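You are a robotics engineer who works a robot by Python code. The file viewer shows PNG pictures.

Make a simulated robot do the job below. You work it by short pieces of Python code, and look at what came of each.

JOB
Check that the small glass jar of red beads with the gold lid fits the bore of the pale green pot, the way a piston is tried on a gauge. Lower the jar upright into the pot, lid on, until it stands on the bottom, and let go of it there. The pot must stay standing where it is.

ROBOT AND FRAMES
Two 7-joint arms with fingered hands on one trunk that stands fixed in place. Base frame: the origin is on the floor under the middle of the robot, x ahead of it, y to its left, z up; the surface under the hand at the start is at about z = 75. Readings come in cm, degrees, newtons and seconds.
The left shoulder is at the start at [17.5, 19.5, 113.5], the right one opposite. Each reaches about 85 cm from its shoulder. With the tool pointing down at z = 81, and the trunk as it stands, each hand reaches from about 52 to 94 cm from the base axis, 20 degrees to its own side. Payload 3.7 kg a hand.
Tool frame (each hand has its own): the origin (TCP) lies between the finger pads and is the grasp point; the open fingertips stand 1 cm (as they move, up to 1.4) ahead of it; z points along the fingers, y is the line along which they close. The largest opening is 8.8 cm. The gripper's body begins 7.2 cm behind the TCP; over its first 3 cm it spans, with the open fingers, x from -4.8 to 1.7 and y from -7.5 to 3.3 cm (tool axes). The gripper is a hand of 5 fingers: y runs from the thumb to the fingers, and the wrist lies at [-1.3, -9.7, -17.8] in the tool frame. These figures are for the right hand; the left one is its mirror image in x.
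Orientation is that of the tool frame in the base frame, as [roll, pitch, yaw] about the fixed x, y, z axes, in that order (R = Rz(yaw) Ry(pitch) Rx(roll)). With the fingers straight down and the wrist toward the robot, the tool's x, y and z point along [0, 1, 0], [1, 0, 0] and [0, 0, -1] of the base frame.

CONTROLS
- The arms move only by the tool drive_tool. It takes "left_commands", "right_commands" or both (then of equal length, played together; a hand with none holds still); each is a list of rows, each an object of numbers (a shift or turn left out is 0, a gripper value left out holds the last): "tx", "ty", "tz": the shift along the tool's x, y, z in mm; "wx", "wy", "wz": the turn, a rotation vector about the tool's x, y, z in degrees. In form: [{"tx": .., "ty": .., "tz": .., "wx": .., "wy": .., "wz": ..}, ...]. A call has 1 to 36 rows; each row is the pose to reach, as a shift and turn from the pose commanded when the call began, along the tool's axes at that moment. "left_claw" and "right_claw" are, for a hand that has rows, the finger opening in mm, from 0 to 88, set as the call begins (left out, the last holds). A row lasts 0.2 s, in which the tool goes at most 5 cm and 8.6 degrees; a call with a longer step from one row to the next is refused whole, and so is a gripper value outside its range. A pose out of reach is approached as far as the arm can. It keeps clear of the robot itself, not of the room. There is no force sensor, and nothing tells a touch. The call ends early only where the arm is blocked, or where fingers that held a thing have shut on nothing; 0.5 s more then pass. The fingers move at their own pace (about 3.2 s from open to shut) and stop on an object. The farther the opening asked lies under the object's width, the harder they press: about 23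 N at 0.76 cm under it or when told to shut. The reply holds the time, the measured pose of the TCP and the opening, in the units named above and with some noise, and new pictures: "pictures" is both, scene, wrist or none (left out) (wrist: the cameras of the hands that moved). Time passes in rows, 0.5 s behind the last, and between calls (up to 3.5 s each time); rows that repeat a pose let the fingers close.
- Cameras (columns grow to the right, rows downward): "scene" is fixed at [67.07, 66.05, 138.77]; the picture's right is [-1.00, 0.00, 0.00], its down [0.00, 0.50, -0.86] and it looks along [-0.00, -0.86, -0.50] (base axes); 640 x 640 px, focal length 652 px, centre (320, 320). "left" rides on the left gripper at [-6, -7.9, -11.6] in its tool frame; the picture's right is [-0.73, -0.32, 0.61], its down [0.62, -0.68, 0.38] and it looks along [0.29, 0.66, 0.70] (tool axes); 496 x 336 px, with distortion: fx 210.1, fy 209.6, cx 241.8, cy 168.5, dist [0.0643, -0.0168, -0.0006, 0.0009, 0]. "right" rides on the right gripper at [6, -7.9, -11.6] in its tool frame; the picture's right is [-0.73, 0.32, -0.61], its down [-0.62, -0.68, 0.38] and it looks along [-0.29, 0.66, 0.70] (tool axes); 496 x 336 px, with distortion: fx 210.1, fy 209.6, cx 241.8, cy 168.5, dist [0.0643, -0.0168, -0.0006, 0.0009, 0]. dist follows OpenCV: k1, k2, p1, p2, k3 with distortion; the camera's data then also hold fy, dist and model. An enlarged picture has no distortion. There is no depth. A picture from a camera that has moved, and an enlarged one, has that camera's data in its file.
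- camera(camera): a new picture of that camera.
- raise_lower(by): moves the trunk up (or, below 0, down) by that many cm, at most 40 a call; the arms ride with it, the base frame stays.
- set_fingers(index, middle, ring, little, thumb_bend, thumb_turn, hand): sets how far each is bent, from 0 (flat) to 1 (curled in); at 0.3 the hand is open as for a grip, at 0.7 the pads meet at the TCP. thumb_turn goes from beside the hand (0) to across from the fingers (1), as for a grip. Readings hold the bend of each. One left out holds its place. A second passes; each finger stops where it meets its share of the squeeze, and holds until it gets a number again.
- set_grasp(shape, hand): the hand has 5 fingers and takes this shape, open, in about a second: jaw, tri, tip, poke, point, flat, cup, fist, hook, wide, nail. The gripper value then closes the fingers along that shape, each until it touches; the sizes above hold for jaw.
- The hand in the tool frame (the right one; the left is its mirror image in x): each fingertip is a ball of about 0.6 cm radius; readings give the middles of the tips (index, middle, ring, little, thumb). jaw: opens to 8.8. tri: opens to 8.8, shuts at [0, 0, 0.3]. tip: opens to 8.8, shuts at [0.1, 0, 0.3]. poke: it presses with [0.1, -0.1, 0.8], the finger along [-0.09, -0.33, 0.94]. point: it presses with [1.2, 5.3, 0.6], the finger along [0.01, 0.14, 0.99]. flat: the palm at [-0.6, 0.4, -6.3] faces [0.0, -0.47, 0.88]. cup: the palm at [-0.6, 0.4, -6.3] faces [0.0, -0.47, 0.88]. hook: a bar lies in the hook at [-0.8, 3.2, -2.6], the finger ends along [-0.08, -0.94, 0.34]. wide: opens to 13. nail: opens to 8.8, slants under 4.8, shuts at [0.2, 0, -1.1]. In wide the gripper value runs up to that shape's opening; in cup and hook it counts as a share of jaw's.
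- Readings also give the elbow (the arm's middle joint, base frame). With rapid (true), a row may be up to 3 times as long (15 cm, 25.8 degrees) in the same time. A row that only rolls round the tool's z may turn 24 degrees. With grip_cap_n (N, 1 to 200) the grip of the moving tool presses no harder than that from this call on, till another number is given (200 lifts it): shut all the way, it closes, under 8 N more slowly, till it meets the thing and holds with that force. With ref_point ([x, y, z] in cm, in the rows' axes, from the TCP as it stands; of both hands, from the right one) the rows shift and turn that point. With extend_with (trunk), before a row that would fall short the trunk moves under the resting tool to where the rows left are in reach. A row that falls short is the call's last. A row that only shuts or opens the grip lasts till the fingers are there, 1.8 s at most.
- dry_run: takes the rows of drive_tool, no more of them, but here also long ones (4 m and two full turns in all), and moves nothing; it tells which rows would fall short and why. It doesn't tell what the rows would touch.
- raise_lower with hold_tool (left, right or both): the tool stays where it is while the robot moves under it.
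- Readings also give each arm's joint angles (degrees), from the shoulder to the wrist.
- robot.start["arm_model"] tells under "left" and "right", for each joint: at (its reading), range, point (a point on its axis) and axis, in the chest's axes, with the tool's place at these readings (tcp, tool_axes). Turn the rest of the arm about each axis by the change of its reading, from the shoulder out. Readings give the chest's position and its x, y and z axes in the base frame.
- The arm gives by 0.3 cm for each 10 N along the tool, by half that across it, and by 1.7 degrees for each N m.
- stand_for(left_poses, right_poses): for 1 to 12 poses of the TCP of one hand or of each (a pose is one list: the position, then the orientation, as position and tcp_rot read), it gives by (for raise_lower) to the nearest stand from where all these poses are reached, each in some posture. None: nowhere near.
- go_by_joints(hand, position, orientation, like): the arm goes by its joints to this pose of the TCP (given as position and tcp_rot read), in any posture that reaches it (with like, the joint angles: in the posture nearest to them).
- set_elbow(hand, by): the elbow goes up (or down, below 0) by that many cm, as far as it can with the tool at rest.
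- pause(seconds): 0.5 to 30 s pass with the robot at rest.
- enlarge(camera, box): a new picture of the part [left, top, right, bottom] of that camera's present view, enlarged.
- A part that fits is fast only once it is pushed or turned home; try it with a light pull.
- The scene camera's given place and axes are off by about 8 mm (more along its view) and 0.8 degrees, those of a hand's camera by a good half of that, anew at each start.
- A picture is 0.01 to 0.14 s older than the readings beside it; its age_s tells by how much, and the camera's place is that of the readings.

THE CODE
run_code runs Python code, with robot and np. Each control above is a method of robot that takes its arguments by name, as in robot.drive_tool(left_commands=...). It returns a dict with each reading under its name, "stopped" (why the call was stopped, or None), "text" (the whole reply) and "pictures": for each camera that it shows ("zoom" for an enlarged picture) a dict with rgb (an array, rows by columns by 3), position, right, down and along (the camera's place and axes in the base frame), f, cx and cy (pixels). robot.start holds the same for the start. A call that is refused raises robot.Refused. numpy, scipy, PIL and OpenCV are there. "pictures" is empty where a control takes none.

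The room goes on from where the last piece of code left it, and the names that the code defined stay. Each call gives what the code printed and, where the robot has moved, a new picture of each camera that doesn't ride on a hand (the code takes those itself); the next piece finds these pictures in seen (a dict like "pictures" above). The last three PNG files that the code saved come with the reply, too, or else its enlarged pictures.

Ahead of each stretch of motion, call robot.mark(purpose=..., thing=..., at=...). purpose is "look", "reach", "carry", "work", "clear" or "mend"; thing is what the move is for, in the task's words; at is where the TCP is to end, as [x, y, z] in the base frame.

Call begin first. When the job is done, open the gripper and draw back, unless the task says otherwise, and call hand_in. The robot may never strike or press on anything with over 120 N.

Request:
begin()

```text
The code runs in /workdir/runs/start0.
time_s: 0.0
left_position: [49.58, 24.15, 107.0]
left_tcp_rot: [-179.9, 0.0, 90.0]
left_opening: 8.78
left_shape: jaw
left_bend: [0.3, 0.3, 0.3, 0.3, 0.3, 0.97]
left_fingertips: [[-0.48, 4.91, 0.2], [0.91, 4.99, 0.26], [2.3, 4.97, 0.09], [3.58, 4.85, -1.63], [-0.03, -4.99, 0.08]]
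left_joint angles: [76.6, 61.0, -15.6, 143.8, 73.3, -112.8, 58.1]
left_elbow: [32.67, 48.07, 105.35]
right_position: [56.55, -23.76, 109.2]
right_tcp_rot: [180.0, 0.0, 90.0]
right_opening: 8.77
right_shape: jaw
right_bend: [0.3, 0.3, 0.3, 0.3, 0.3, 0.97]
right_fingertips: [[0.5, 4.87, 0.2], [-0.87, 4.95, 0.31], [-2.25, 5.01, 0.02], [-3.61, 4.78, -1.6], [-0.02, -4.97, 0.12]]
right_joint angles: [91.9, 58.9, -33.3, 129.7, -110.8, 107.0, -126.9]
right_elbow: [35.61, -47.07, 108.58]
trunk travel left (down, up): [-15.8, 25.7]
chest position: [15.71, 0.13, 114.38]
chest axes: [[0.9057, -0.0002, -0.4239], [0.0002, 1.0, 0.0], [0.4239, -0.0001, 0.9057]]
at 0 s; pictures: scene
```

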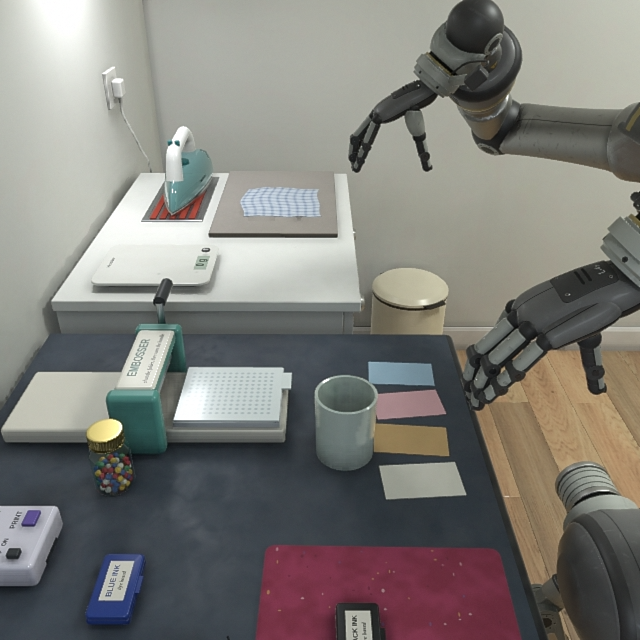

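```python
from PIL import Image
import json
print(robot.start.keys())
def save(p,name):
    Image.fromarray(p['rgb']).save(name)
r=robot.enlarge(camera='scene',box=[60,400,170,510]); save(r['pictures']['zoom'],'z1.png'); print({k:v for k,v in r['pictures']['zoom'].items() if k!='rgb'}, r['pictures']['zoom']['rgb'].shape)
r=robot.camera(camera='left'); pl=r['pictures']['left']; save(pl,'l.png');print({k:v for k,v in pl.items() if k!='rgb'})
r=robot.camera(camera='right'); pr=r['pictures']['right']; save(pr,'r.png');print({k:v for k,v in pr.items() if k!='rgb'})
print(robot.start['arm_model'])
```

```text
dict_keys(['stopped', 'text', 'time_s', 'left_position', 'left_tcp_rot', 'left_opening', 'left_shape', 'left_bend', 'left_fingertips', 'left_joint angles', 'left_elbow', 'right_position', 'right_tcp_rot', 'right_opening', 'right_shape', 'right_bend', 'right_fingertips', 'right_joint angles', 'right_elbow', 'trunk travel left (down, up)', 'chest position', 'chest axes', 'pictures', 'arm_model'])
{'position': array([ 67.07,  66.05, 138.77]), 'right': array([-1.    ,  0.0015,  0.    ]), 'down': array([ 8.000e-04,  5.018e-01, -8.650e-01]), 'along': array([-0.0013, -0.865 , -0.5018]), 'f': 3795.7, 'cx': 1512.7, 'cy': -465.5, 'age_s': 0.039} (640, 640, 3)
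{'position': array([ 41.57,  18.14, 118.52]), 'right': array([-0.3248, -0.7253, -0.607 ]), 'down': array([-0.6813,  0.6245, -0.3818]), 'along': array([ 0.656 ,  0.2896, -0.697 ]), 'f': 210.1, 'cx': 241.8, 'cy': 168.5, 'fy': 209.6, 'dist': array([ 0.0643, -0.0168, -0.0006,  0.0009,  0.    ]), 'model': 'radial', 'age_s': 0.021}
{'position': array([ 48.68, -17.79, 120.56]), 'right': array([ 0.3218, -0.7259,  0.6079]), 'down': array([-0.6808, -0.6236, -0.3843]), 'along': array([ 0.658 , -0.2902, -0.6949]), 'f': 210.1, 'cx': 241.8, 'cy': 168.5, 'fy': 209.6, 'dist': array([ 0.0643, -0.0168, -0.0006,  0.0009,  0.    ]), 'model': 'radial', 'age_s': 0.032}
{'left': {'at': [76.58, 60.98, -15.64, 143.81, 73.3, -112.78, 58.14], 'range': [[-66.0, 170.0], [-23.0, 147.0], [-147.0, 147.0], [2.0, 144.0], [-164.0, 164.0], [-115.0, 115.0], [-172.0, 172.0]], 'point': [[2.0, 12.5, 0.0], [2.0, 19.5, 0.0], [6.71, 28.23, -1.12], [19.06, 48.21, -1.1], [19.88, 41.74, 6.85], [17.51, 25.39, 19.62], [22.36, 25.38, 17.04]], 'axis': [[0.0, -1.0, 0.0], [0.2321, 0.0, 0.9727], [-0.4719, -0.8744, 0.1126], [0.7565, -0.4672, -0.4576], [0.1136, 0.783, -0.6116], [-0.3994, -0.5277, -0.7497], [-0.8827, 0.0006, 0.4699]], 'slides': [False, False, False, False, False, False, False], 'tcp': [33.8, 24.12, 7.59], 'tool_axes': [[0.0006, 1.0, -0.0001], [0.9065, -0.0005, 0.4222], [0.4222, -0.0004, -0.9065]]}, 'right': {'at': [91.91, 58.86, -33.31, 129.68, -110.84, 107.02, -126.85], 'range': [[-66.0, 170.0], [-23.0, 147.0], [-147.0, 147.0], [2.0, 144.0], [-164.0, 164.0], [-115.0, 115.0], [-172.0, 172.0]], 'point': [[2.0, -12.5, 0.0], [2.0, -19.5, 0.0], [7.16, -28.05, 0.17], [20.53, -47.13, 3.13], [22.66, -41.05, 11.13], [22.88, -25.06, 24.58], [27.74, -25.06, 22.0]], 'axis': [[0.0, -1.0, 0.0], [0.0334, 0.0, -0.9994], [0.5168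, -0.8559, 0.0173], [-0.7332, -0.4321, 0.5251], [0.0102, 0.7651, 0.6439], [-0.3745, 0.5999, -0.707], [0.8836, -0.0002, -0.4683]], 'slides': [False, False, False, False, False, False, False], 'tcp': [39.19, -23.81, 12.58], 'tool_axes': [[0.0002, 1.0, 0.0001], [0.9057, -0.0002, 0.4239], [0.4239, 0.0, -0.9057]]}}
at 0 s; pictures: z1.png, l.png, r.png
```

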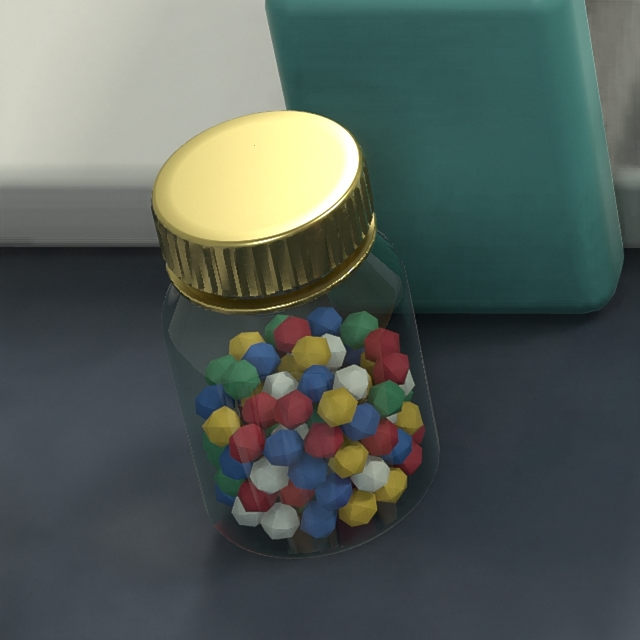

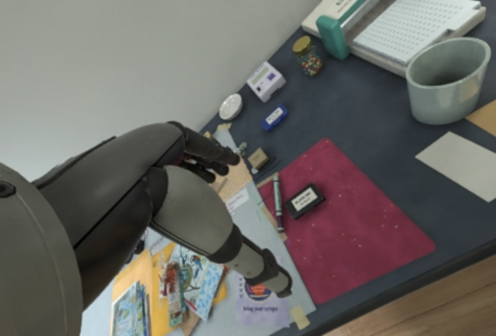

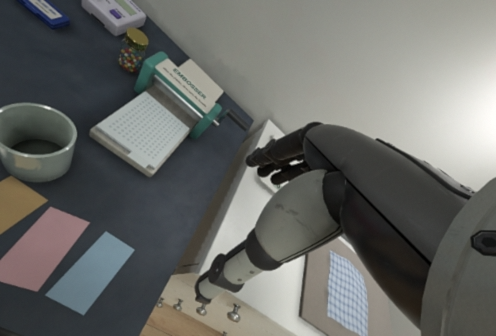

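```python
Z={}
def zoom(cam,box,name):
    r=robot.enlarge(camera=cam,box=box); p=r['pictures']['zoom']; save(p,name+'.png'); Z[name]=p
    print(name,{k:v for k,v in p.items() if k!='rgb'},p['rgb'].shape); return p
zoom('scene',[290,365,400,475],'spot')
zoom('left',[60,100,330,336],'l_desk')
zoom('left',[200,0,370,170],'l_far')
```

```text
spot {'position': array([ 67.07,  66.05, 138.77]), 'right': array([-1.    ,  0.0015,  0.    ]), 'down': array([ 8.000e-04,  5.018e-01, -8.650e-01]), 'along': array([-0.0013, -0.865 , -0.5018]), 'f': 3795.7, 'cx': 174.5, 'cy': -261.8, 'age_s': 0.039} (640, 640, 3)
l_desk {'position': array([ 41.57,  18.14, 118.52]), 'right': array([-0.3248, -0.7253, -0.607 ]), 'down': array([-0.6813,  0.6245, -0.3818]), 'along': array([ 0.656 ,  0.2896, -0.697 ]), 'f': 301.3, 'cx': 311.3, 'cy': 97.4, 'age_s': 0.021} (331, 496, 3)
l_far {'position': array([ 41.57,  18.14, 118.52]), 'right': array([-0.3248, -0.7253, -0.607 ]), 'down': array([-0.6813,  0.6245, -0.3818]), 'along': array([ 0.656 ,  0.2896, -0.697 ]), 'f': 422.1, 'cx': 163.9, 'cy': 327.5, 'age_s': 0.021} (331, 496, 3)
at 0 s; pictures: spot.png, l_desk.png, l_far.png
```

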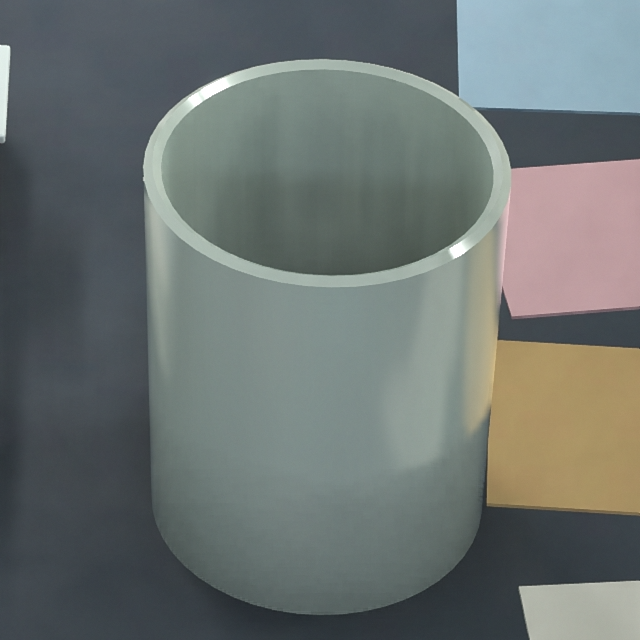

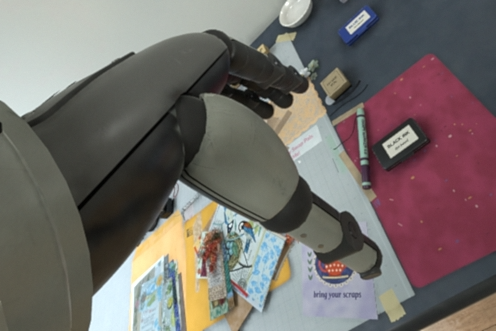

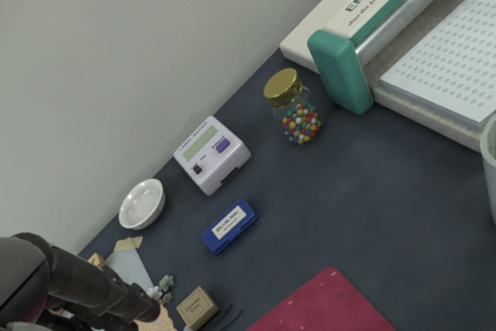

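```python
zoom('left',[140,250,220,330],'l_red')
zoom('left',[280,25,340,85],'l_jar')
zoom('right',[105,20,165,80],'r_jar')
```

```text
l_red {'position': array([ 41.57,  18.14, 118.52]), 'right': array([-0.3248, -0.7253, -0.607 ]), 'down': array([-0.6813,  0.6245, -0.3818]), 'along': array([ 0.656 ,  0.2896, -0.697 ]), 'f': 901.5, 'cx': 507.7, 'cy': -344.0, 'age_s': 0.021} (331, 496, 3)
l_jar {'position': array([ 41.57,  18.14, 118.52]), 'right': array([-0.3248, -0.7253, -0.607 ]), 'down': array([-0.6813,  0.6245, -0.3818]), 'along': array([ 0.656 ,  0.2896, -0.697 ]), 'f': 1196.4, 'cx': -130.8, 'cy': 796.3, 'age_s': 0.021} (331, 496, 3)
r_jar {'position': array([ 48.68, -17.79, 120.56]), 'right': array([ 0.3218, -0.7259,  0.6079]), 'down': array([-0.6808, -0.6236, -0.3843]), 'along': array([ 0.658 , -0.2902, -0.6949]), 'f': 1198.0, 'cx': 838.9, 'cy': 821.2, 'age_s': 0.032} (331, 496, 3)
at 0 s; pictures: l_red.png, l_jar.png, r_jar.png
```

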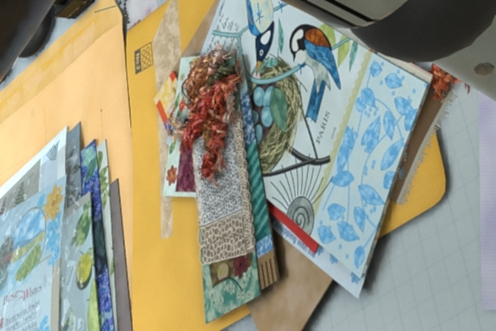

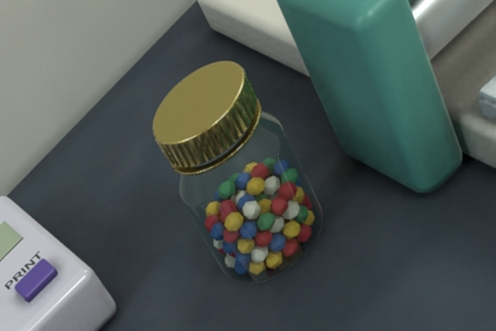

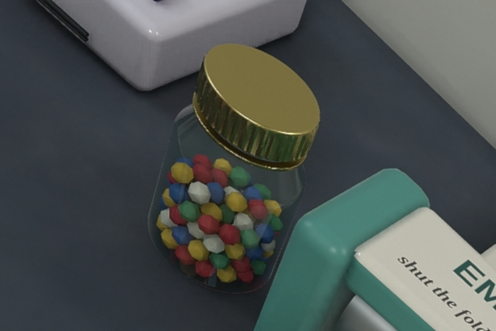

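```python
zoom('left',[396,30,496,130],'l_pot')
zoom('right',[0,95,96,191],'r_pot')
zoom('scene',[0,320,320,640],'s_left')
```

```text
l_pot {'position': array([ 41.57,  18.14, 118.52]), 'right': array([-0.3248, -0.7253, -0.607 ]), 'down': array([-0.6813,  0.6245, -0.3818]), 'along': array([ 0.656 ,  0.2896, -0.697 ]), 'f': 721.5, 'cx': -348.3, 'cy': 455.3, 'age_s': 0.021} (331, 496, 3)
r_pot {'position': array([ 48.68, -17.79, 120.56]), 'right': array([ 0.3218, -0.7259,  0.6079]), 'down': array([-0.6808, -0.6236, -0.3843]), 'along': array([ 0.658 , -0.2902, -0.6949]), 'f': 743.4, 'cx': 869.8, 'cy': 252.5, 'age_s': 0.032} (331, 496, 3)
s_left {'position': array([ 67.07,  66.05, 138.77]), 'right': array([-1.    ,  0.0015,  0.    ]), 'down': array([ 8.000e-04,  5.018e-01, -8.650e-01]), 'along': array([-0.0013, -0.865 , -0.5018]), 'f': 1304.8, 'cx': 640.0, 'cy': 0.0, 'age_s': 0.039} (640, 640, 3)
at 0 s; pictures: l_pot.png, r_pot.png, s_left.png
```

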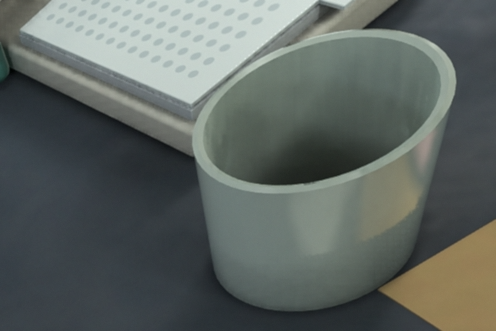

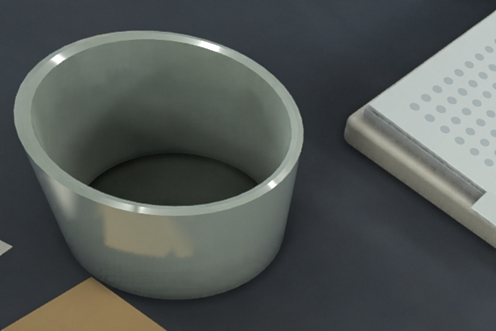

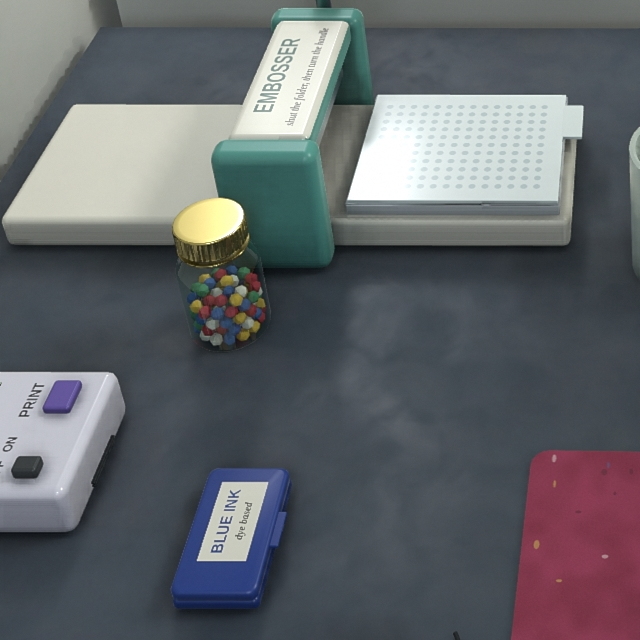

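```python
r=robot.enlarge(camera='scene',box=[60,400,170,510]); Z['s_jar']=r['pictures']['zoom']
def ray(p,u,v):
    d=p['along']+p['right']*(u-p['cx'])/p['f']+p['down']*(v-p['cy'])/p['f']
    return np.array(p['position'],float),d/np.linalg.norm(d)
def proj(p,X):
    d=np.atleast_2d(X)-p['position']; z=d@p['along']
    return np.stack([p['cx']+p['f']*(d@p['right'])/z,p['cy']+p['f']*(d@p['down'])/z],-1)
def tri(obs):
    A=np.zeros((3,3));b=np.zeros(3);R=[]
    for n,u,v in obs:
        o,d=ray(Z[n],u,v);M=np.eye(3)-np.outer(d,d);A+=M;b+=M@o;R.append((o,M))
    X=np.linalg.solve(A,b);return X,[round(float(np.linalg.norm(M@(X-o))),2) for o,M in R]
def onz(n,u,v,z):
    o,d=ray(Z[n],u,v);return o+d*(z-o[2])/d[2]
print('lid',tri([('s_jar',258,178),('l_jar',199,103),('r_jar',261,89)]),tri([('l_jar',199,103),('r_jar',261,89)]))
print('pot',tri([('spot',327,170),('l_pot',324,108),('r_pot',159,120)]),tri([('l_pot',324,108),('r_pot',159,120)]))
print('paper corner',tri([('l_pot',379,290),('r_pot',92,279)]))
import cv2
for n in ['l_jar','r_jar','r_pot']:
    im=cv2.resize(Z[n]['rgb'],None,fx=2,fy=2,interpolation=cv2.INTER_CUBIC)
    im=(255*(im/255.)**0.65).astype(np.uint8)
    Image.fromarray(im).save(n+'_2.png')
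```

```text
lid (array([93.10935727,  3.18207179, 84.92586002]), [1.47, 0.87, 0.63]) (array([93.12733646,  3.55154591, 84.07424844]), [0.04, 0.04])
pot (array([62.63570374, -3.18469976, 86.25461102]), [1.22, 0.78, 0.53]) (array([62.3729802 , -2.85152942, 85.54684372]), [0.02, 0.02])
paper corner (array([58.76735077, -2.6561458 , 75.07705673]), [0.04, 0.04])
at 0 s; pictures: l_jar_2.png, r_jar_2.png, r_pot_2.png
```

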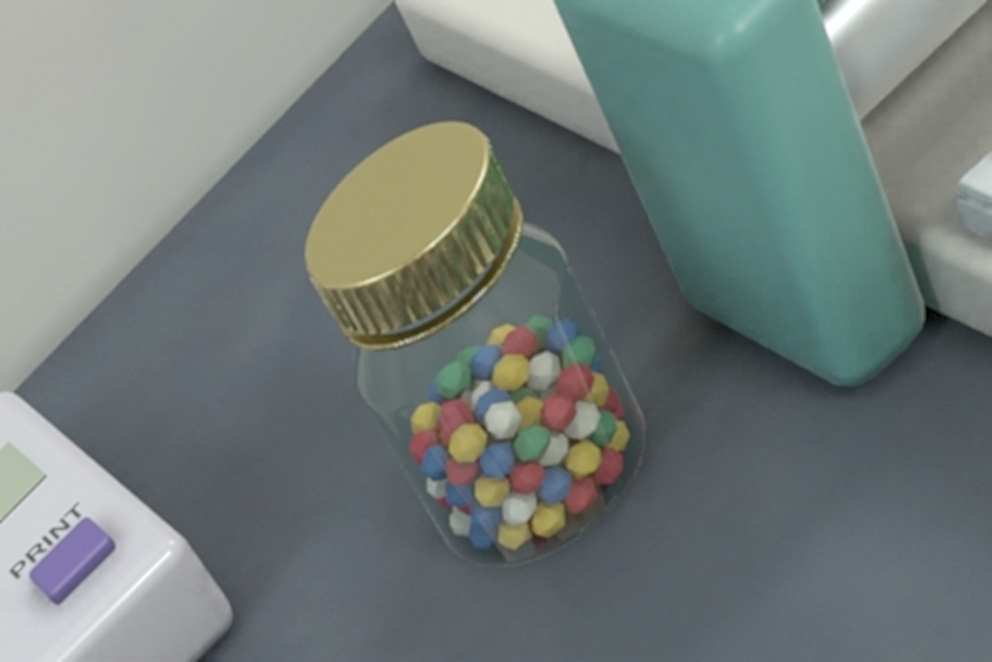

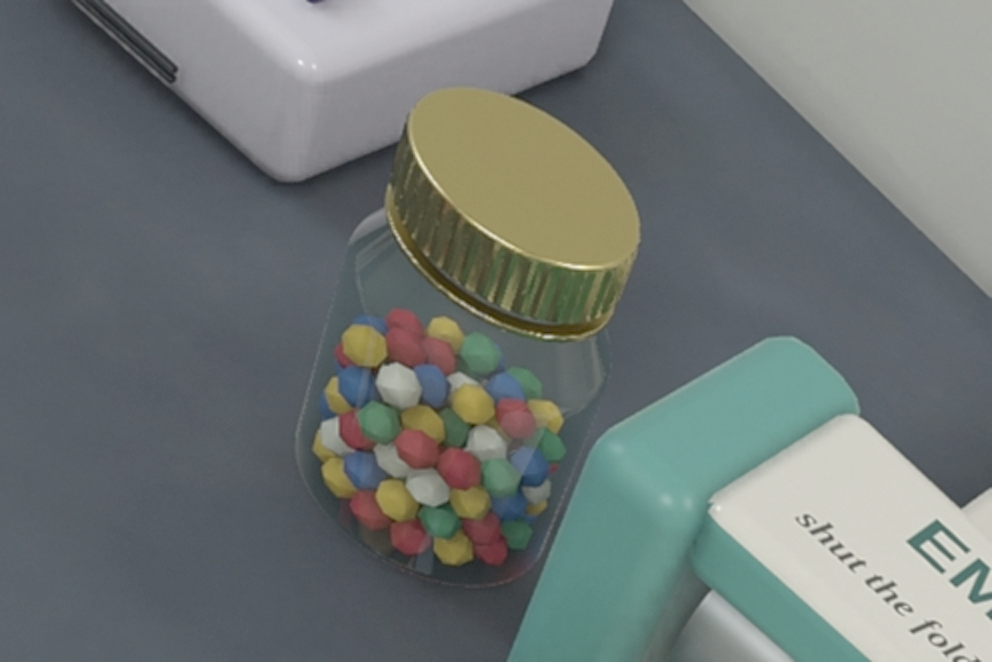

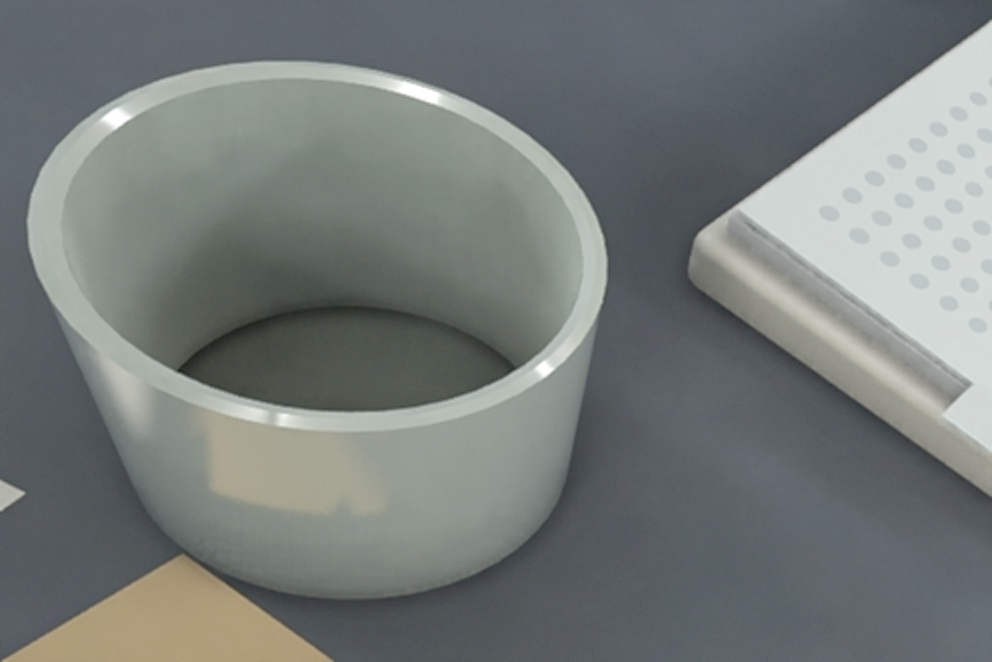

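```python
from scipy.optimize import least_squares
from scipy.spatial.transform import Rotation as Ro
def circ(c,r,n=360):
    t=np.linspace(0,2*np.pi,n,endpoint=False);return np.array(c)+r*np.stack([np.cos(t),np.sin(t),0*t],1)
def fitc(n,pts,z,s=1):
    P=np.array([onz(n,u/s,v/s,z) for u,v in pts])[:,:2]
    f=least_squares(lambda a:np.linalg.norm(P-a[:2],axis=1)-a[2],[*P.mean(0),3]);return f.x.round(2),np.abs(f.fun).max().round(3)
print('r inner',fitc('r_pot',[(62,215),(100,137),(200,88),(300,79),(400,95),(500,143),(565,210),(583,270),(560,333),(500,379),(400,409),(300,407),(200,382),(100,303)],85.55,2))
print('r outer',fitc('r_pot',[(28,220),(100,107),(200,69),(300,61),(400,76),(500,118),(607,265),(350,431)],85.5,2))
print('l inner',fitc('l_pot',[(204,140),(250,75),(300,48),(370,37),(420,49),(442,85),(420,127),(350,172),(280,185),(230,177)],85.55))
for z in [75,75.4,75.8,76.2,76.6,77]:
    pts=[(181,368),(220,335),(280,313),(350,306),(420,316),(480,342),(514,368)]
    P=np.array([onz('r_pot',u/2,v/2,z) for u,v in pts])[:,:2]
    print(z,fitc('r_pot',pts,z,2),np.linalg.norm(P-[62.4,-2.85],axis=1).round(2))
print('r lid',fitc('r_jar',[(408,125),(430,95),(465,87),(520,100),(580,137),(625,188),(639,230),(620,262),(575,268),(520,252),(460,212),(420,165)],84.07,2))
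print('l lid',fitc('l_jar',[(307,255),(320,212),(360,165),(410,133),(455,122),(485,135),(490,160),(470,208),(420,255),(370,282),(330,287)],84.07,2))
def overlay(n,circs,name,s=2,pts=None):
    p=Z[n];im=cv2.resize(p['rgb'],None,fx=s,fy=s,interpolation=cv2.INTER_CUBIC);im=(255*(im/255.)**0.7).astype(np.uint8)
    for c,r in circs:
        for u,v in proj(p,circ(c,r,90)): cv2.circle(im,(int(round(u*s)),int(round(v*s))),1,(255,0,0),-1)
    if pts is not None:
        for u,v in proj(p,np.array(pts)): cv2.circle(im,(int(round(u*s)),int(round(v*s))),3,(0,255,0),-1)
    Image.fromarray(im).save(name)
J=np.array([93.13,3.55,0])
cs=[(J+[0,0,84.05],2.3),(J+[0,0,82.3],2.3),(J+[0,0,80.7],2.6),(J+[0,0,75.4],2.6)]
overlay('l_jar',cs,'o1.png');overlay('r_jar',cs,'o2.png')
Pc=np.array([62.4,-2.85,0])
overlay('r_pot',[(Pc+[0,0,85.55],3.8),(Pc+[0,0,85.45],4.25),(Pc+[0,0,75.1],4.1),(Pc+[0,0,75.8],3.8)],'o3.png')
```

```text
r inner (array([62.61, -3.11,  3.69]), np.float64(0.105))
r outer (array([62.64, -3.09,  4.12]), np.float64(0.017))
l inner (array([62.59, -2.58,  3.71]), np.float64(0.095))
75 (array([63.11, -2.61,  3.53]), np.float64(0.022)) [3.63 3.88 4.07 4.2  4.27 4.25 4.2 ]
75.4 (array([62.99, -2.75,  3.5 ]), np.float64(0.022)) [3.48 3.7  3.86 3.99 4.07 4.08 4.07]
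75.8 (array([62.86, -2.88,  3.47]), np.float64(0.022)) [3.33 3.51 3.65 3.78 3.88 3.91 3.94]
76.2 (array([62.73, -3.01,  3.44]), np.float64(0.022)) [3.19 3.33 3.44 3.56 3.68 3.75 3.81]
76.6 (array([62.6 , -3.15,  3.41]), np.float64(0.021)) [3.05 3.15 3.23 3.35 3.48 3.6  3.7 ]
77 (array([62.48, -3.28,  3.38]), np.float64(0.021)) [2.93 2.97 3.02 3.14 3.29 3.45 3.59]
r lid (array([93.3 ,  3.54,  2.17]), np.float64(0.043))
l lid (array([93.16,  3.55,  2.17]), np.float64(0.042))
at 0 s; pictures: o1.png, o2.png, o3.png
```

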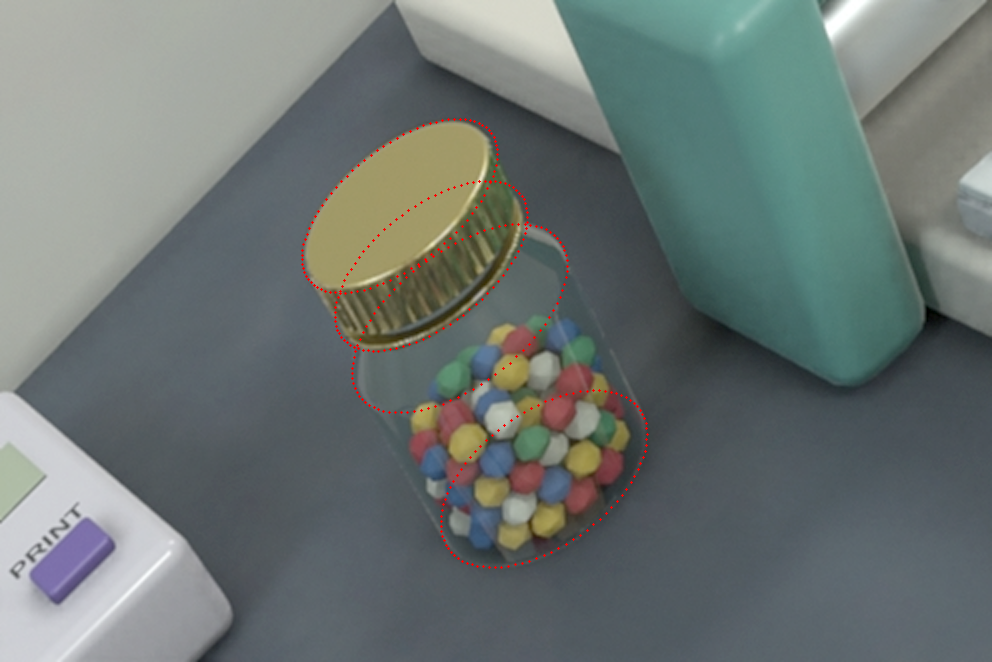

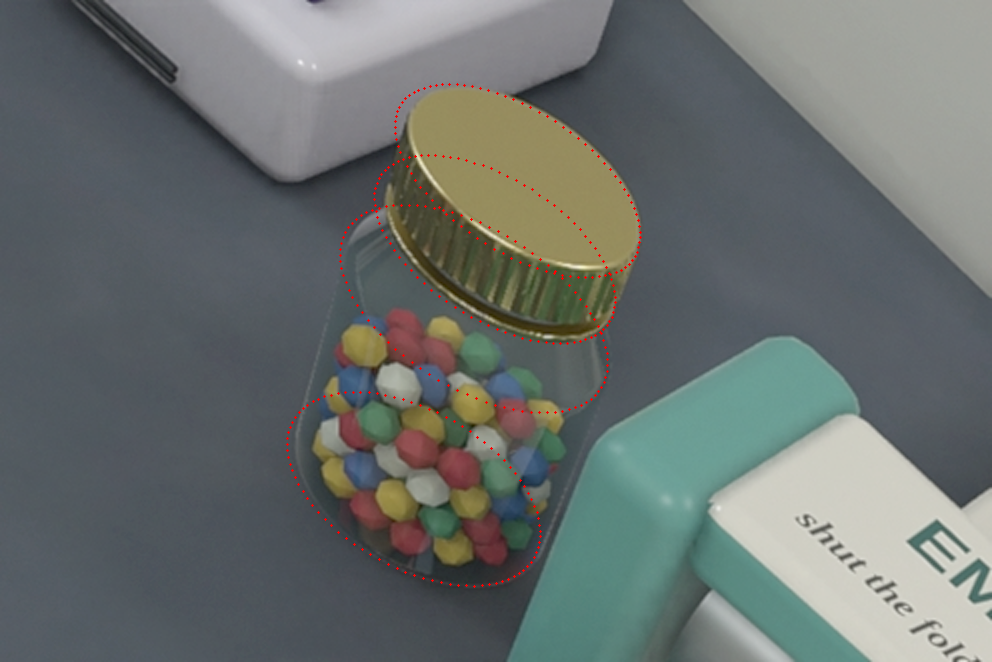

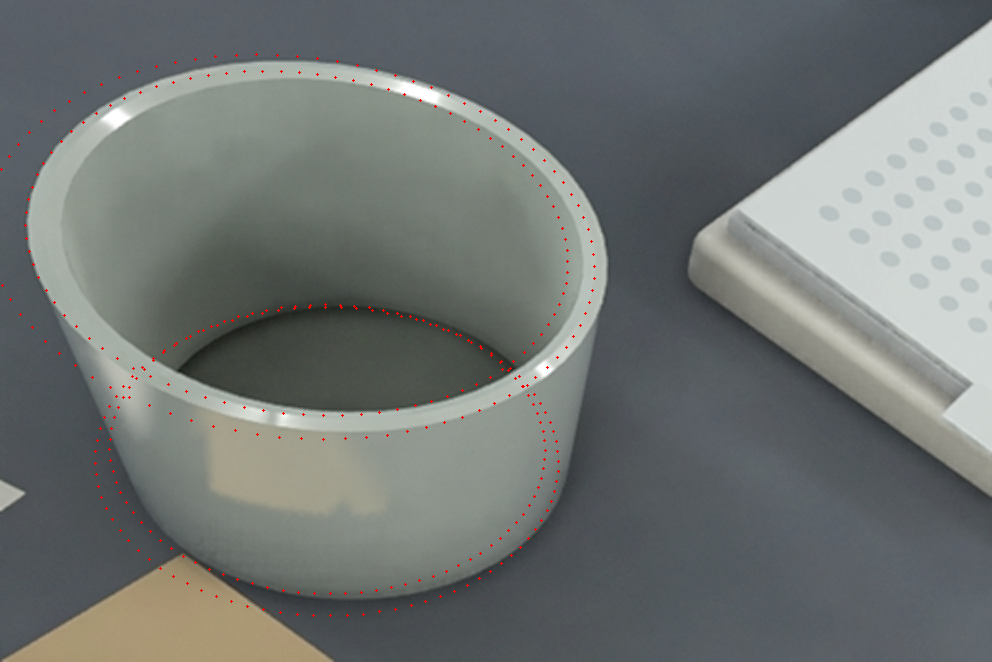

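```python
zoom('scene',[335,70,450,185],'s_rh')
zoom('scene',[455,255,625,425],'s_lh')
zoom('right',[170,100,400,320],'r_h')
for hand in ['left','right']:
  for yaw in [70,90,105,120]:
    try:
        r=robot.stand_for(**{hand+'_poses':[[93.2,3.55,83.6,180,0,yaw],[93.2,3.55,92,180,0,yaw],[62.85,-2.9,97,180,0,yaw],[62.85,-2.9,84.3,180,0,yaw]]})
        print(hand,yaw,r['text'])
    except Exception as e: print(e)
```

```text
s_rh {'position': array([ 67.07,  66.05, 138.77]), 'right': array([-1.    ,  0.0015,  0.    ]), 'down': array([ 8.000e-04,  5.018e-01, -8.650e-01]), 'along': array([-0.0013, -0.865 , -0.5018]), 'f': 3630.7, 'cx': -83.5, 'cy': 1391.3, 'age_s': 0.039} (640, 640, 3)
s_lh {'position': array([ 67.07,  66.05, 138.77]), 'right': array([-1.    ,  0.0015,  0.    ]), 'down': array([ 8.000e-04,  5.018e-01, -8.650e-01]), 'along': array([-0.0013, -0.865 , -0.5018]), 'f': 2456.0, 'cx': -508.2, 'cy': 244.7, 'age_s': 0.039} (640, 640, 3)
r_h {'position': array([ 48.68, -17.79, 120.56]), 'right': array([ 0.3218, -0.7259,  0.6079]), 'down': array([-0.6808, -0.6236, -0.3843]), 'along': array([ 0.658 , -0.2902, -0.6949]), 'f': 322.2, 'cx': 185.1, 'cy': 104.2, 'age_s': 0.032} (331, 496, 3)
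left 70 by: -10.0
left 90 by: -10.0
left 105 by: None
left 120 by: None
right 70 by: None
right 90 by: None
right 105 by: None
right 120 by: None
at 0 s; pictures: scene, s_rh.png, s_lh.png, r_h.png
```

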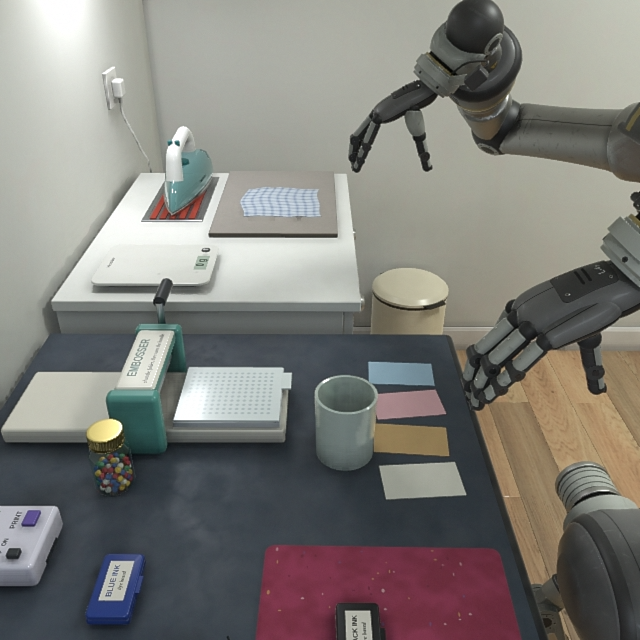

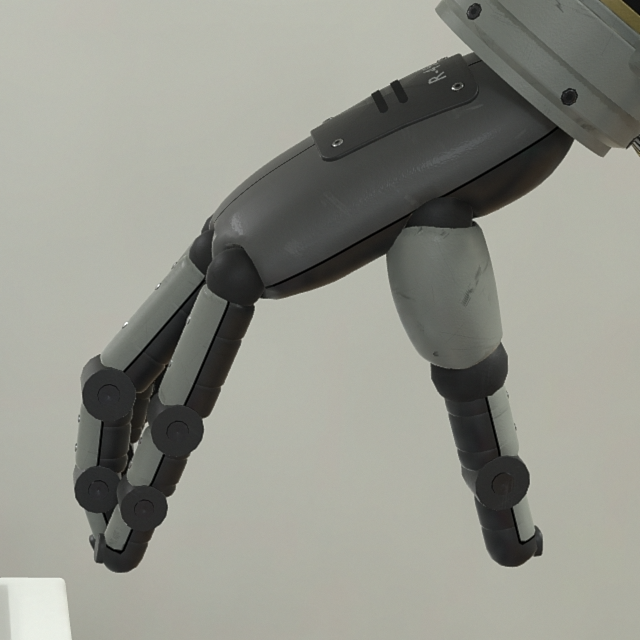

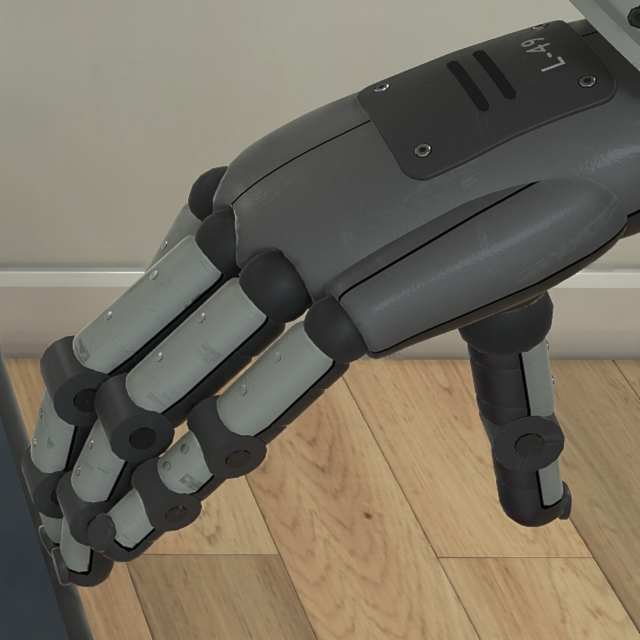

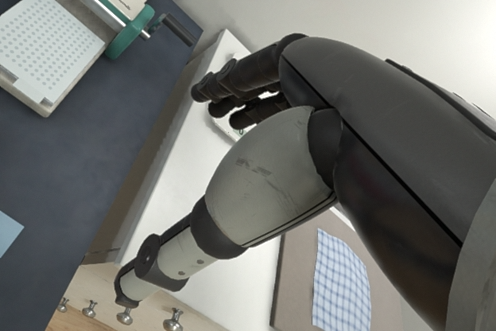

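```python
Z['scene']=robot.camera(camera='scene')['pictures']['scene']
def projd(p,X):
    d=np.atleast_2d(X)-p['position']; z=d@p['along']; x=d@p['right']/z; y=d@p['down']/z
    if 'dist' in p:
        k1,k2,p1,p2,k3=p['dist'];r2=x*x+y*y;k=1+k1*r2+k2*r2*r2
        x,y=x*k+2*p1*x*y+p2*(r2+2*x*x),y*k+p1*(r2+2*y*y)+2*p2*x*y
    return np.stack([p['cx']+p['f']*x,p['cy']+p.get('fy',p['f'])*y],-1)
def zoomat(cam,X,half,name,full=None):
    if full is None: full=robot.camera(camera=cam)['pictures'][cam]
    u,v=projd(full,X)[0];H,W=full['rgb'].shape[:2]
    if not(0<u<W and 0<v<H): return None
    hw=half*W/H
    u=np.clip(u,hw,W-hw);v=np.clip(v,half,H-half)
    p=robot.enlarge(camera=cam,box=[int(u-hw),int(v-half),int(u+hw),int(v+half)])['pictures']['zoom'];Z[name]=p;return p
print(onz('spot',488,506,75.08))
off=np.array([58.77,-2.66,75.08])-onz('spot',488,506,75.08)
L={'w1':(379,464,75),'w2':(456,462,75),'w3':(466,495,75),'w4':(386,499,75),'o1':(374,452,75),'o2':(450,456,75),'p1':(446,414,75),'b1':(368,362,75),'ink':(133,561,76.3),'prn':(32,517,78.5),'pl':(279,422,77.7),'pl2':(174,420,77.7)}
LX={k:onz('scene',*v)+off*[1,1,0] for k,v in L.items()}
full={'scene':Z['scene'],'left':pl,'right':pr}
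crop={}
for cam in full:
    tiles=[]
    for k,X in LX.items():
        Xc=X-off*[1,1,0] if cam=='scene' else X
        p=zoomat(cam,Xc,53 if cam=='scene' else 28,f'{cam}_{k}',full[cam])
        t=np.zeros((240,240,3),np.uint8)
        if p is not None:
            u,v=proj(p,Xc)[0].round().astype(int);crop[cam,k]=(u-60,v-60)
            M=np.array([[2,0,-2*(u-60)+.5],[0,2,-2*(v-60)+.5]],float);t=cv2.warpAffine(p['rgb'],M,(240,240),flags=cv2.INTER_CUBIC)
        cv2.putText(t,k,(3,14),0,.5,(255,0,0),1);tiles.append(t)
    Image.fromarray(np.vstack([np.hstack(tiles[i:i+4]) for i in (0,4,8)])).save(f'm_{cam}.png')
```

```text
[59.1901588  -5.78956309 75.08      ]
at 0 s; pictures: m_scene.png, m_left.png, m_right.png
```

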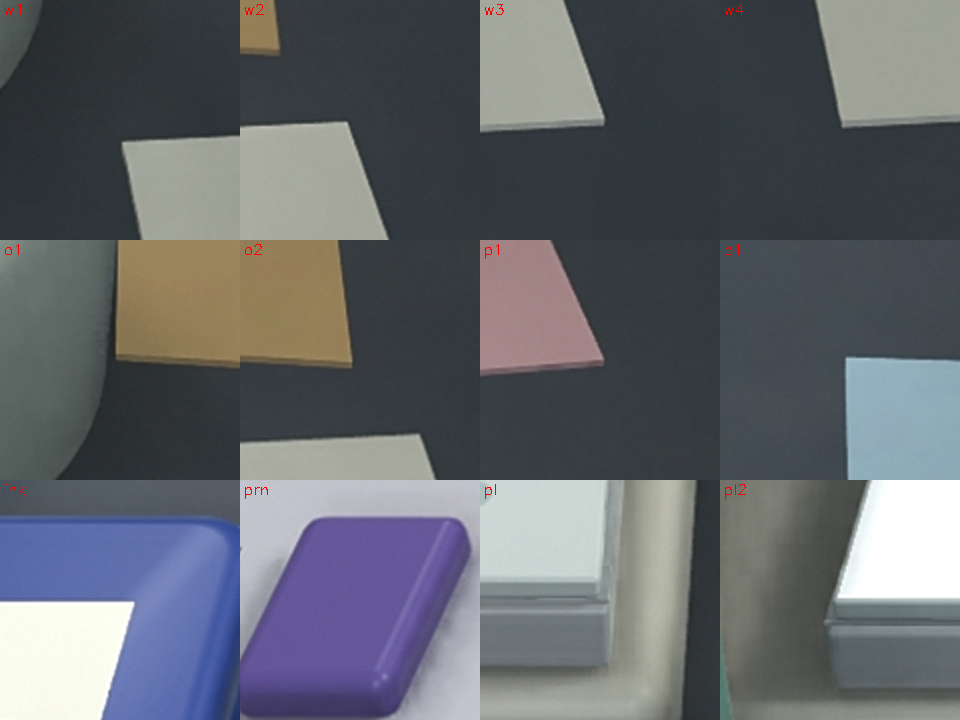

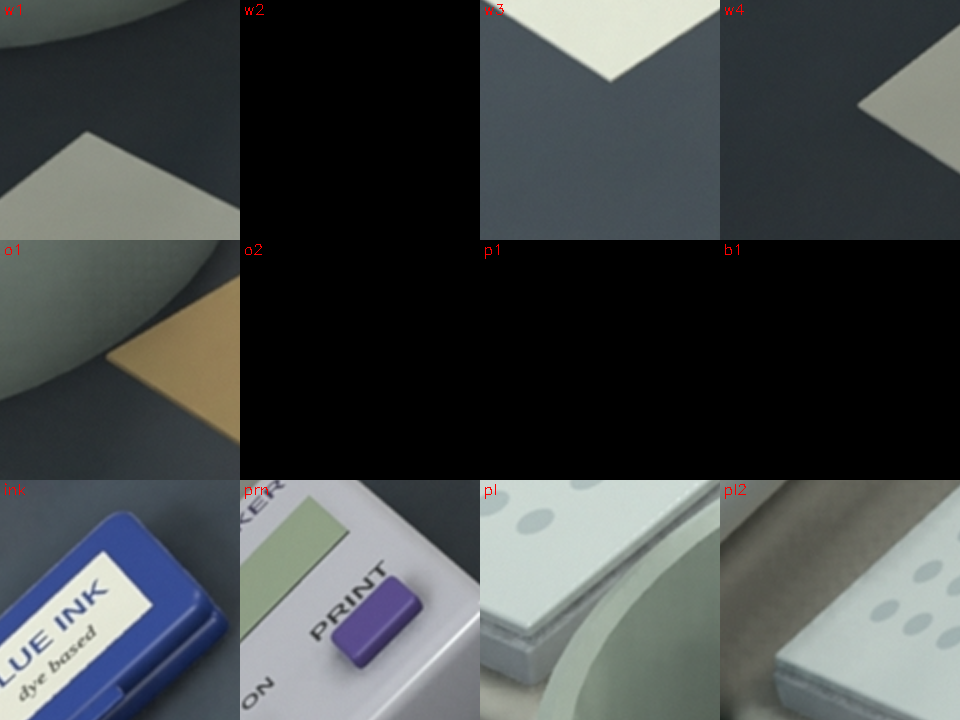

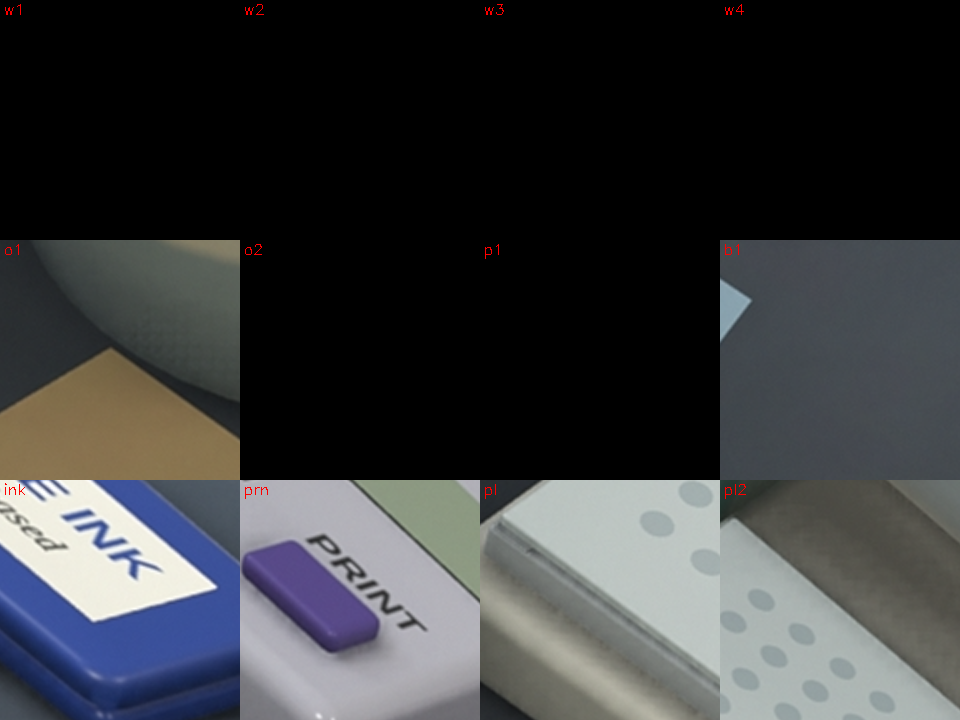

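```python
keys=list(L)
def mp(cam,k,u,v):
    i=keys.index(k);u-=240*(i%4);v-=240*(i//4);c=crop[cam,k];return (f'{cam}_{k}',c[0]+(u-.5)/2,c[1]+(v-.5)/2)
OBS={'w1':[mp('scene','w1',123,142),mp('left','w1',87,131),('r_pot',12.5,246.5)],
'w3':[mp('scene','w3',604,119),mp('left','w3',611,80)],
'w4':[mp('scene','w4',842,123),mp('left','w4',858,103)],
'o1':[mp('scene','o1',117,355),mp('left','o1',107,354),mp('right','o1',112,348)],
'b1':[mp('scene','b1',846,358),mp('right','b1',752,299)],
'w2':[mp('scene','w2',348,122)],
'ink':[mp('scene','ink',134,602),mp('left','ink',153,605),mp('right','ink',93,622)],
'prn':[mp('scene','prn',352,598),mp('left','prn',374,617),mp('right','prn',312,589)],
'pl':[mp('scene','pl',600,581),mp('left','pl',527,630),mp('right','pl',502,514)],
'pl2':[mp('scene','pl2',836,600),mp('left','pl2',777,657),mp('right','pl2',735,518)]}
del OBS['w2']
from scipy.ndimage import map_coordinates,gaussian_filter
def edges(p,c,r,w=4,arc=(0,360),n=72,sign=0):
    g=gaussian_filter(p['rgb'].astype(float),(1,1,0));out=[]
    for a in np.radians(np.linspace(*arc,n,endpoint=False)):
        f=lambda a:np.array(c)+r*np.array([np.cos(a),np.sin(a),0])
        q=proj(p,f(a))[0];t=proj(p,f(a+.01))[0]-q;t/=np.linalg.norm(t);nn=np.array([t[1],-t[0]])
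        if nn@(q-proj(p,np.array(c))[0])<0: nn=-nn
        s=np.arange(-w,w+.01,.25);P=q+s[:,None]*nn
        v=np.stack([map_coordinates(g[...,k],[P[:,1],P[:,0]],order=3,prefilter=False,mode='nearest') for k in range(3)],1)
        d=np.gradient(v,axis=0);m=np.linalg.norm(d,axis=1) if sign==0 else sign*d.sum(1)/1.73
        i=m.argmax()
        if 0<i<len(s)-1 and m[i]>.8: out.append(P[i])
    return np.array(out)
def autoc(n,pts,z,**kw):
    a,_=fitc(n,pts,z)
    for w in (5,2.5):
        E=edges(Z[n],[a[0],a[1],z],a[2],w=w,**kw)
        P=np.array([onz(n,u,v,z) for u,v in E])[:,:2]
        f=least_squares(lambda a:np.linalg.norm(P-a[:2],axis=1)-a[2],a,loss='cauchy',f_scale=.02);a=f.x
    ok=np.abs(f.fun)<.05;print(n,a.round(2),ok.sum(),len(ok),f.fun[ok].std().round(3));return (n,E[ok])
h=lambda l:[(u/2,v/2) for u,v in l]
CI={}
CI['rim_in']=[autoc('r_pot',h([(62,215),(100,137),(200,88),(300,79),(400,95),(500,143),(565,210),(583,270),(560,333),(500,379),(400,409),(300,407),(200,382),(100,303)]),85.05,sign=1),
 autoc('l_pot',[(204,140),(250,75),(300,48),(370,37),(420,49),(442,85),(420,127),(350,172),(280,185),(230,177)],85.05,sign=1),
 autoc('spot',[(162,165),(327,70),(493,170),(327,275),(220,94),(440,97)],85.05,sign=1)]
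CI['rim_out']=[autoc('r_pot',h([(28,220),(100,107),(200,69),(300,61),(400,76),(500,118),(607,265),(350,431)]),85,sign=-1),
 autoc('l_pot',[(192,142),(250,67),(365,29),(456,80),(280,193),(400,156)],85,sign=-1),
 autoc('spot',[(143,168),(327,59),(511,172),(327,288)],85,sign=-1)]
CI['base']=[('spot',np.array([(160,542),(200,581),(250,604),(320,615),(390,604),(440,580),(473,543)])),('r_pot',np.array(h([(160,528),(240,580),(350,600),(450,584),(520,549),(555,505)]))),('l_pot',np.array([(222,288),(250,305),(290,312),(340,305),(400,273)]))]
CI['floor']=[('r_pot',np.array(h([(181,368),(220,335),(280,313),(350,306),(420,316),(480,342),(514,368)])))]
CI['lid']=[autoc('r_jar',h([(408,125),(430,95),(465,87),(520,100),(580,137),(625,188),(639,230),(620,262),(575,268),(520,252),(460,212),(420,165)]),84.07,sign=-1),
 autoc('l_jar',h([(307,255),(320,212),(360,165),(410,133),(455,122),(485,135),(490,160),(470,208),(420,255),(370,282),(330,287)]),84.07,sign=-1),
 autoc('s_jar',[(153,195),(200,133),(285,111),(362,160),(320,222),(230,247)],84.07)]
# camera error model
def camof(p):
    return p.get('cam') or ('scene' if np.linalg.norm(p['position']-Z['scene']['position'])<.1 else 'left' if np.linalg.norm(p['position']-pl['position'])<.3 else 'right')
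def corr(p,e):
    B=np.stack([p['right'],p['down'],p['along']],1);U,_,Vt=np.linalg.svd(B);B=U@Vt;B2=B@Ro.from_rotvec(np.radians(e[3:])).as_matrix()
    q=dict(p);q['position']=p['position']+B@e[:3];q['right'],q['down'],q['along']=B2.T;return q
def toolR(rot): return Ro.from_euler('xyz',rot,degrees=True).as_matrix()
S=robot.start
def tipsW(r,hand): return np.array(r[hand+'_position'])+np.array(r[hand+'_fingertips'])@toolR(r[hand+'_tcp_rot']).T
for cam,hand in (('left','left'),('right','right')):
    T=tipsW(S,hand);tl=[]
    for i in (0,4):
        p=zoomat(cam,T[i],28,f'{cam}_tip{i}',full[cam]);im=(255*(p['rgb']/255.)**.6).astype(np.uint8);u,v=proj(p,T[i])[0];print(cam,i,u,v)
        d=T[i]-p['position'];d/=np.linalg.norm(d);a=np.cross(d,[0,0,1]);a/=np.linalg.norm(a);b=np.cross(d,a)
        for t in np.linspace(0,6.28,40):
            u,v=proj(p,T[i]+.6*(a*np.cos(t)+b*np.sin(t)))[0];cv2.circle(im,(int(round(u)),int(round(v))),1,(255,0,0),-1)
        tl.append(im)
    Image.fromarray(np.hstack(tl)).save(f't_{cam}.png')
```

```text
r_pot [62.83 -2.88  3.77] 72 72 0.006
l_pot [62.98 -2.9   3.78] 72 72 0.01
spot [63.37 -6.37  3.95] 47 64 0.028
r_pot [62.85 -2.87  4.18] 68 70 0.006
l_pot [63.01 -2.93  4.2 ] 69 72 0.015
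spot [63.29 -6.41  4.46] 46 55 0.025
r_jar [93.3   3.55  2.2 ] 59 59 0.017
l_jar [93.24  3.58  2.21] 66 71 0.021
s_jar [94.89  0.15  2.29] 45 51 0.022
left 0 252.07694419624647 167.95936003377707
left 4 250.6907535417131 172.1501889927248
right 0 251.44757699091457 170.65400976862247
right 4 252.09773094343996 171.6395616120169
at 0 s; pictures: t_left.png, t_right.png
```

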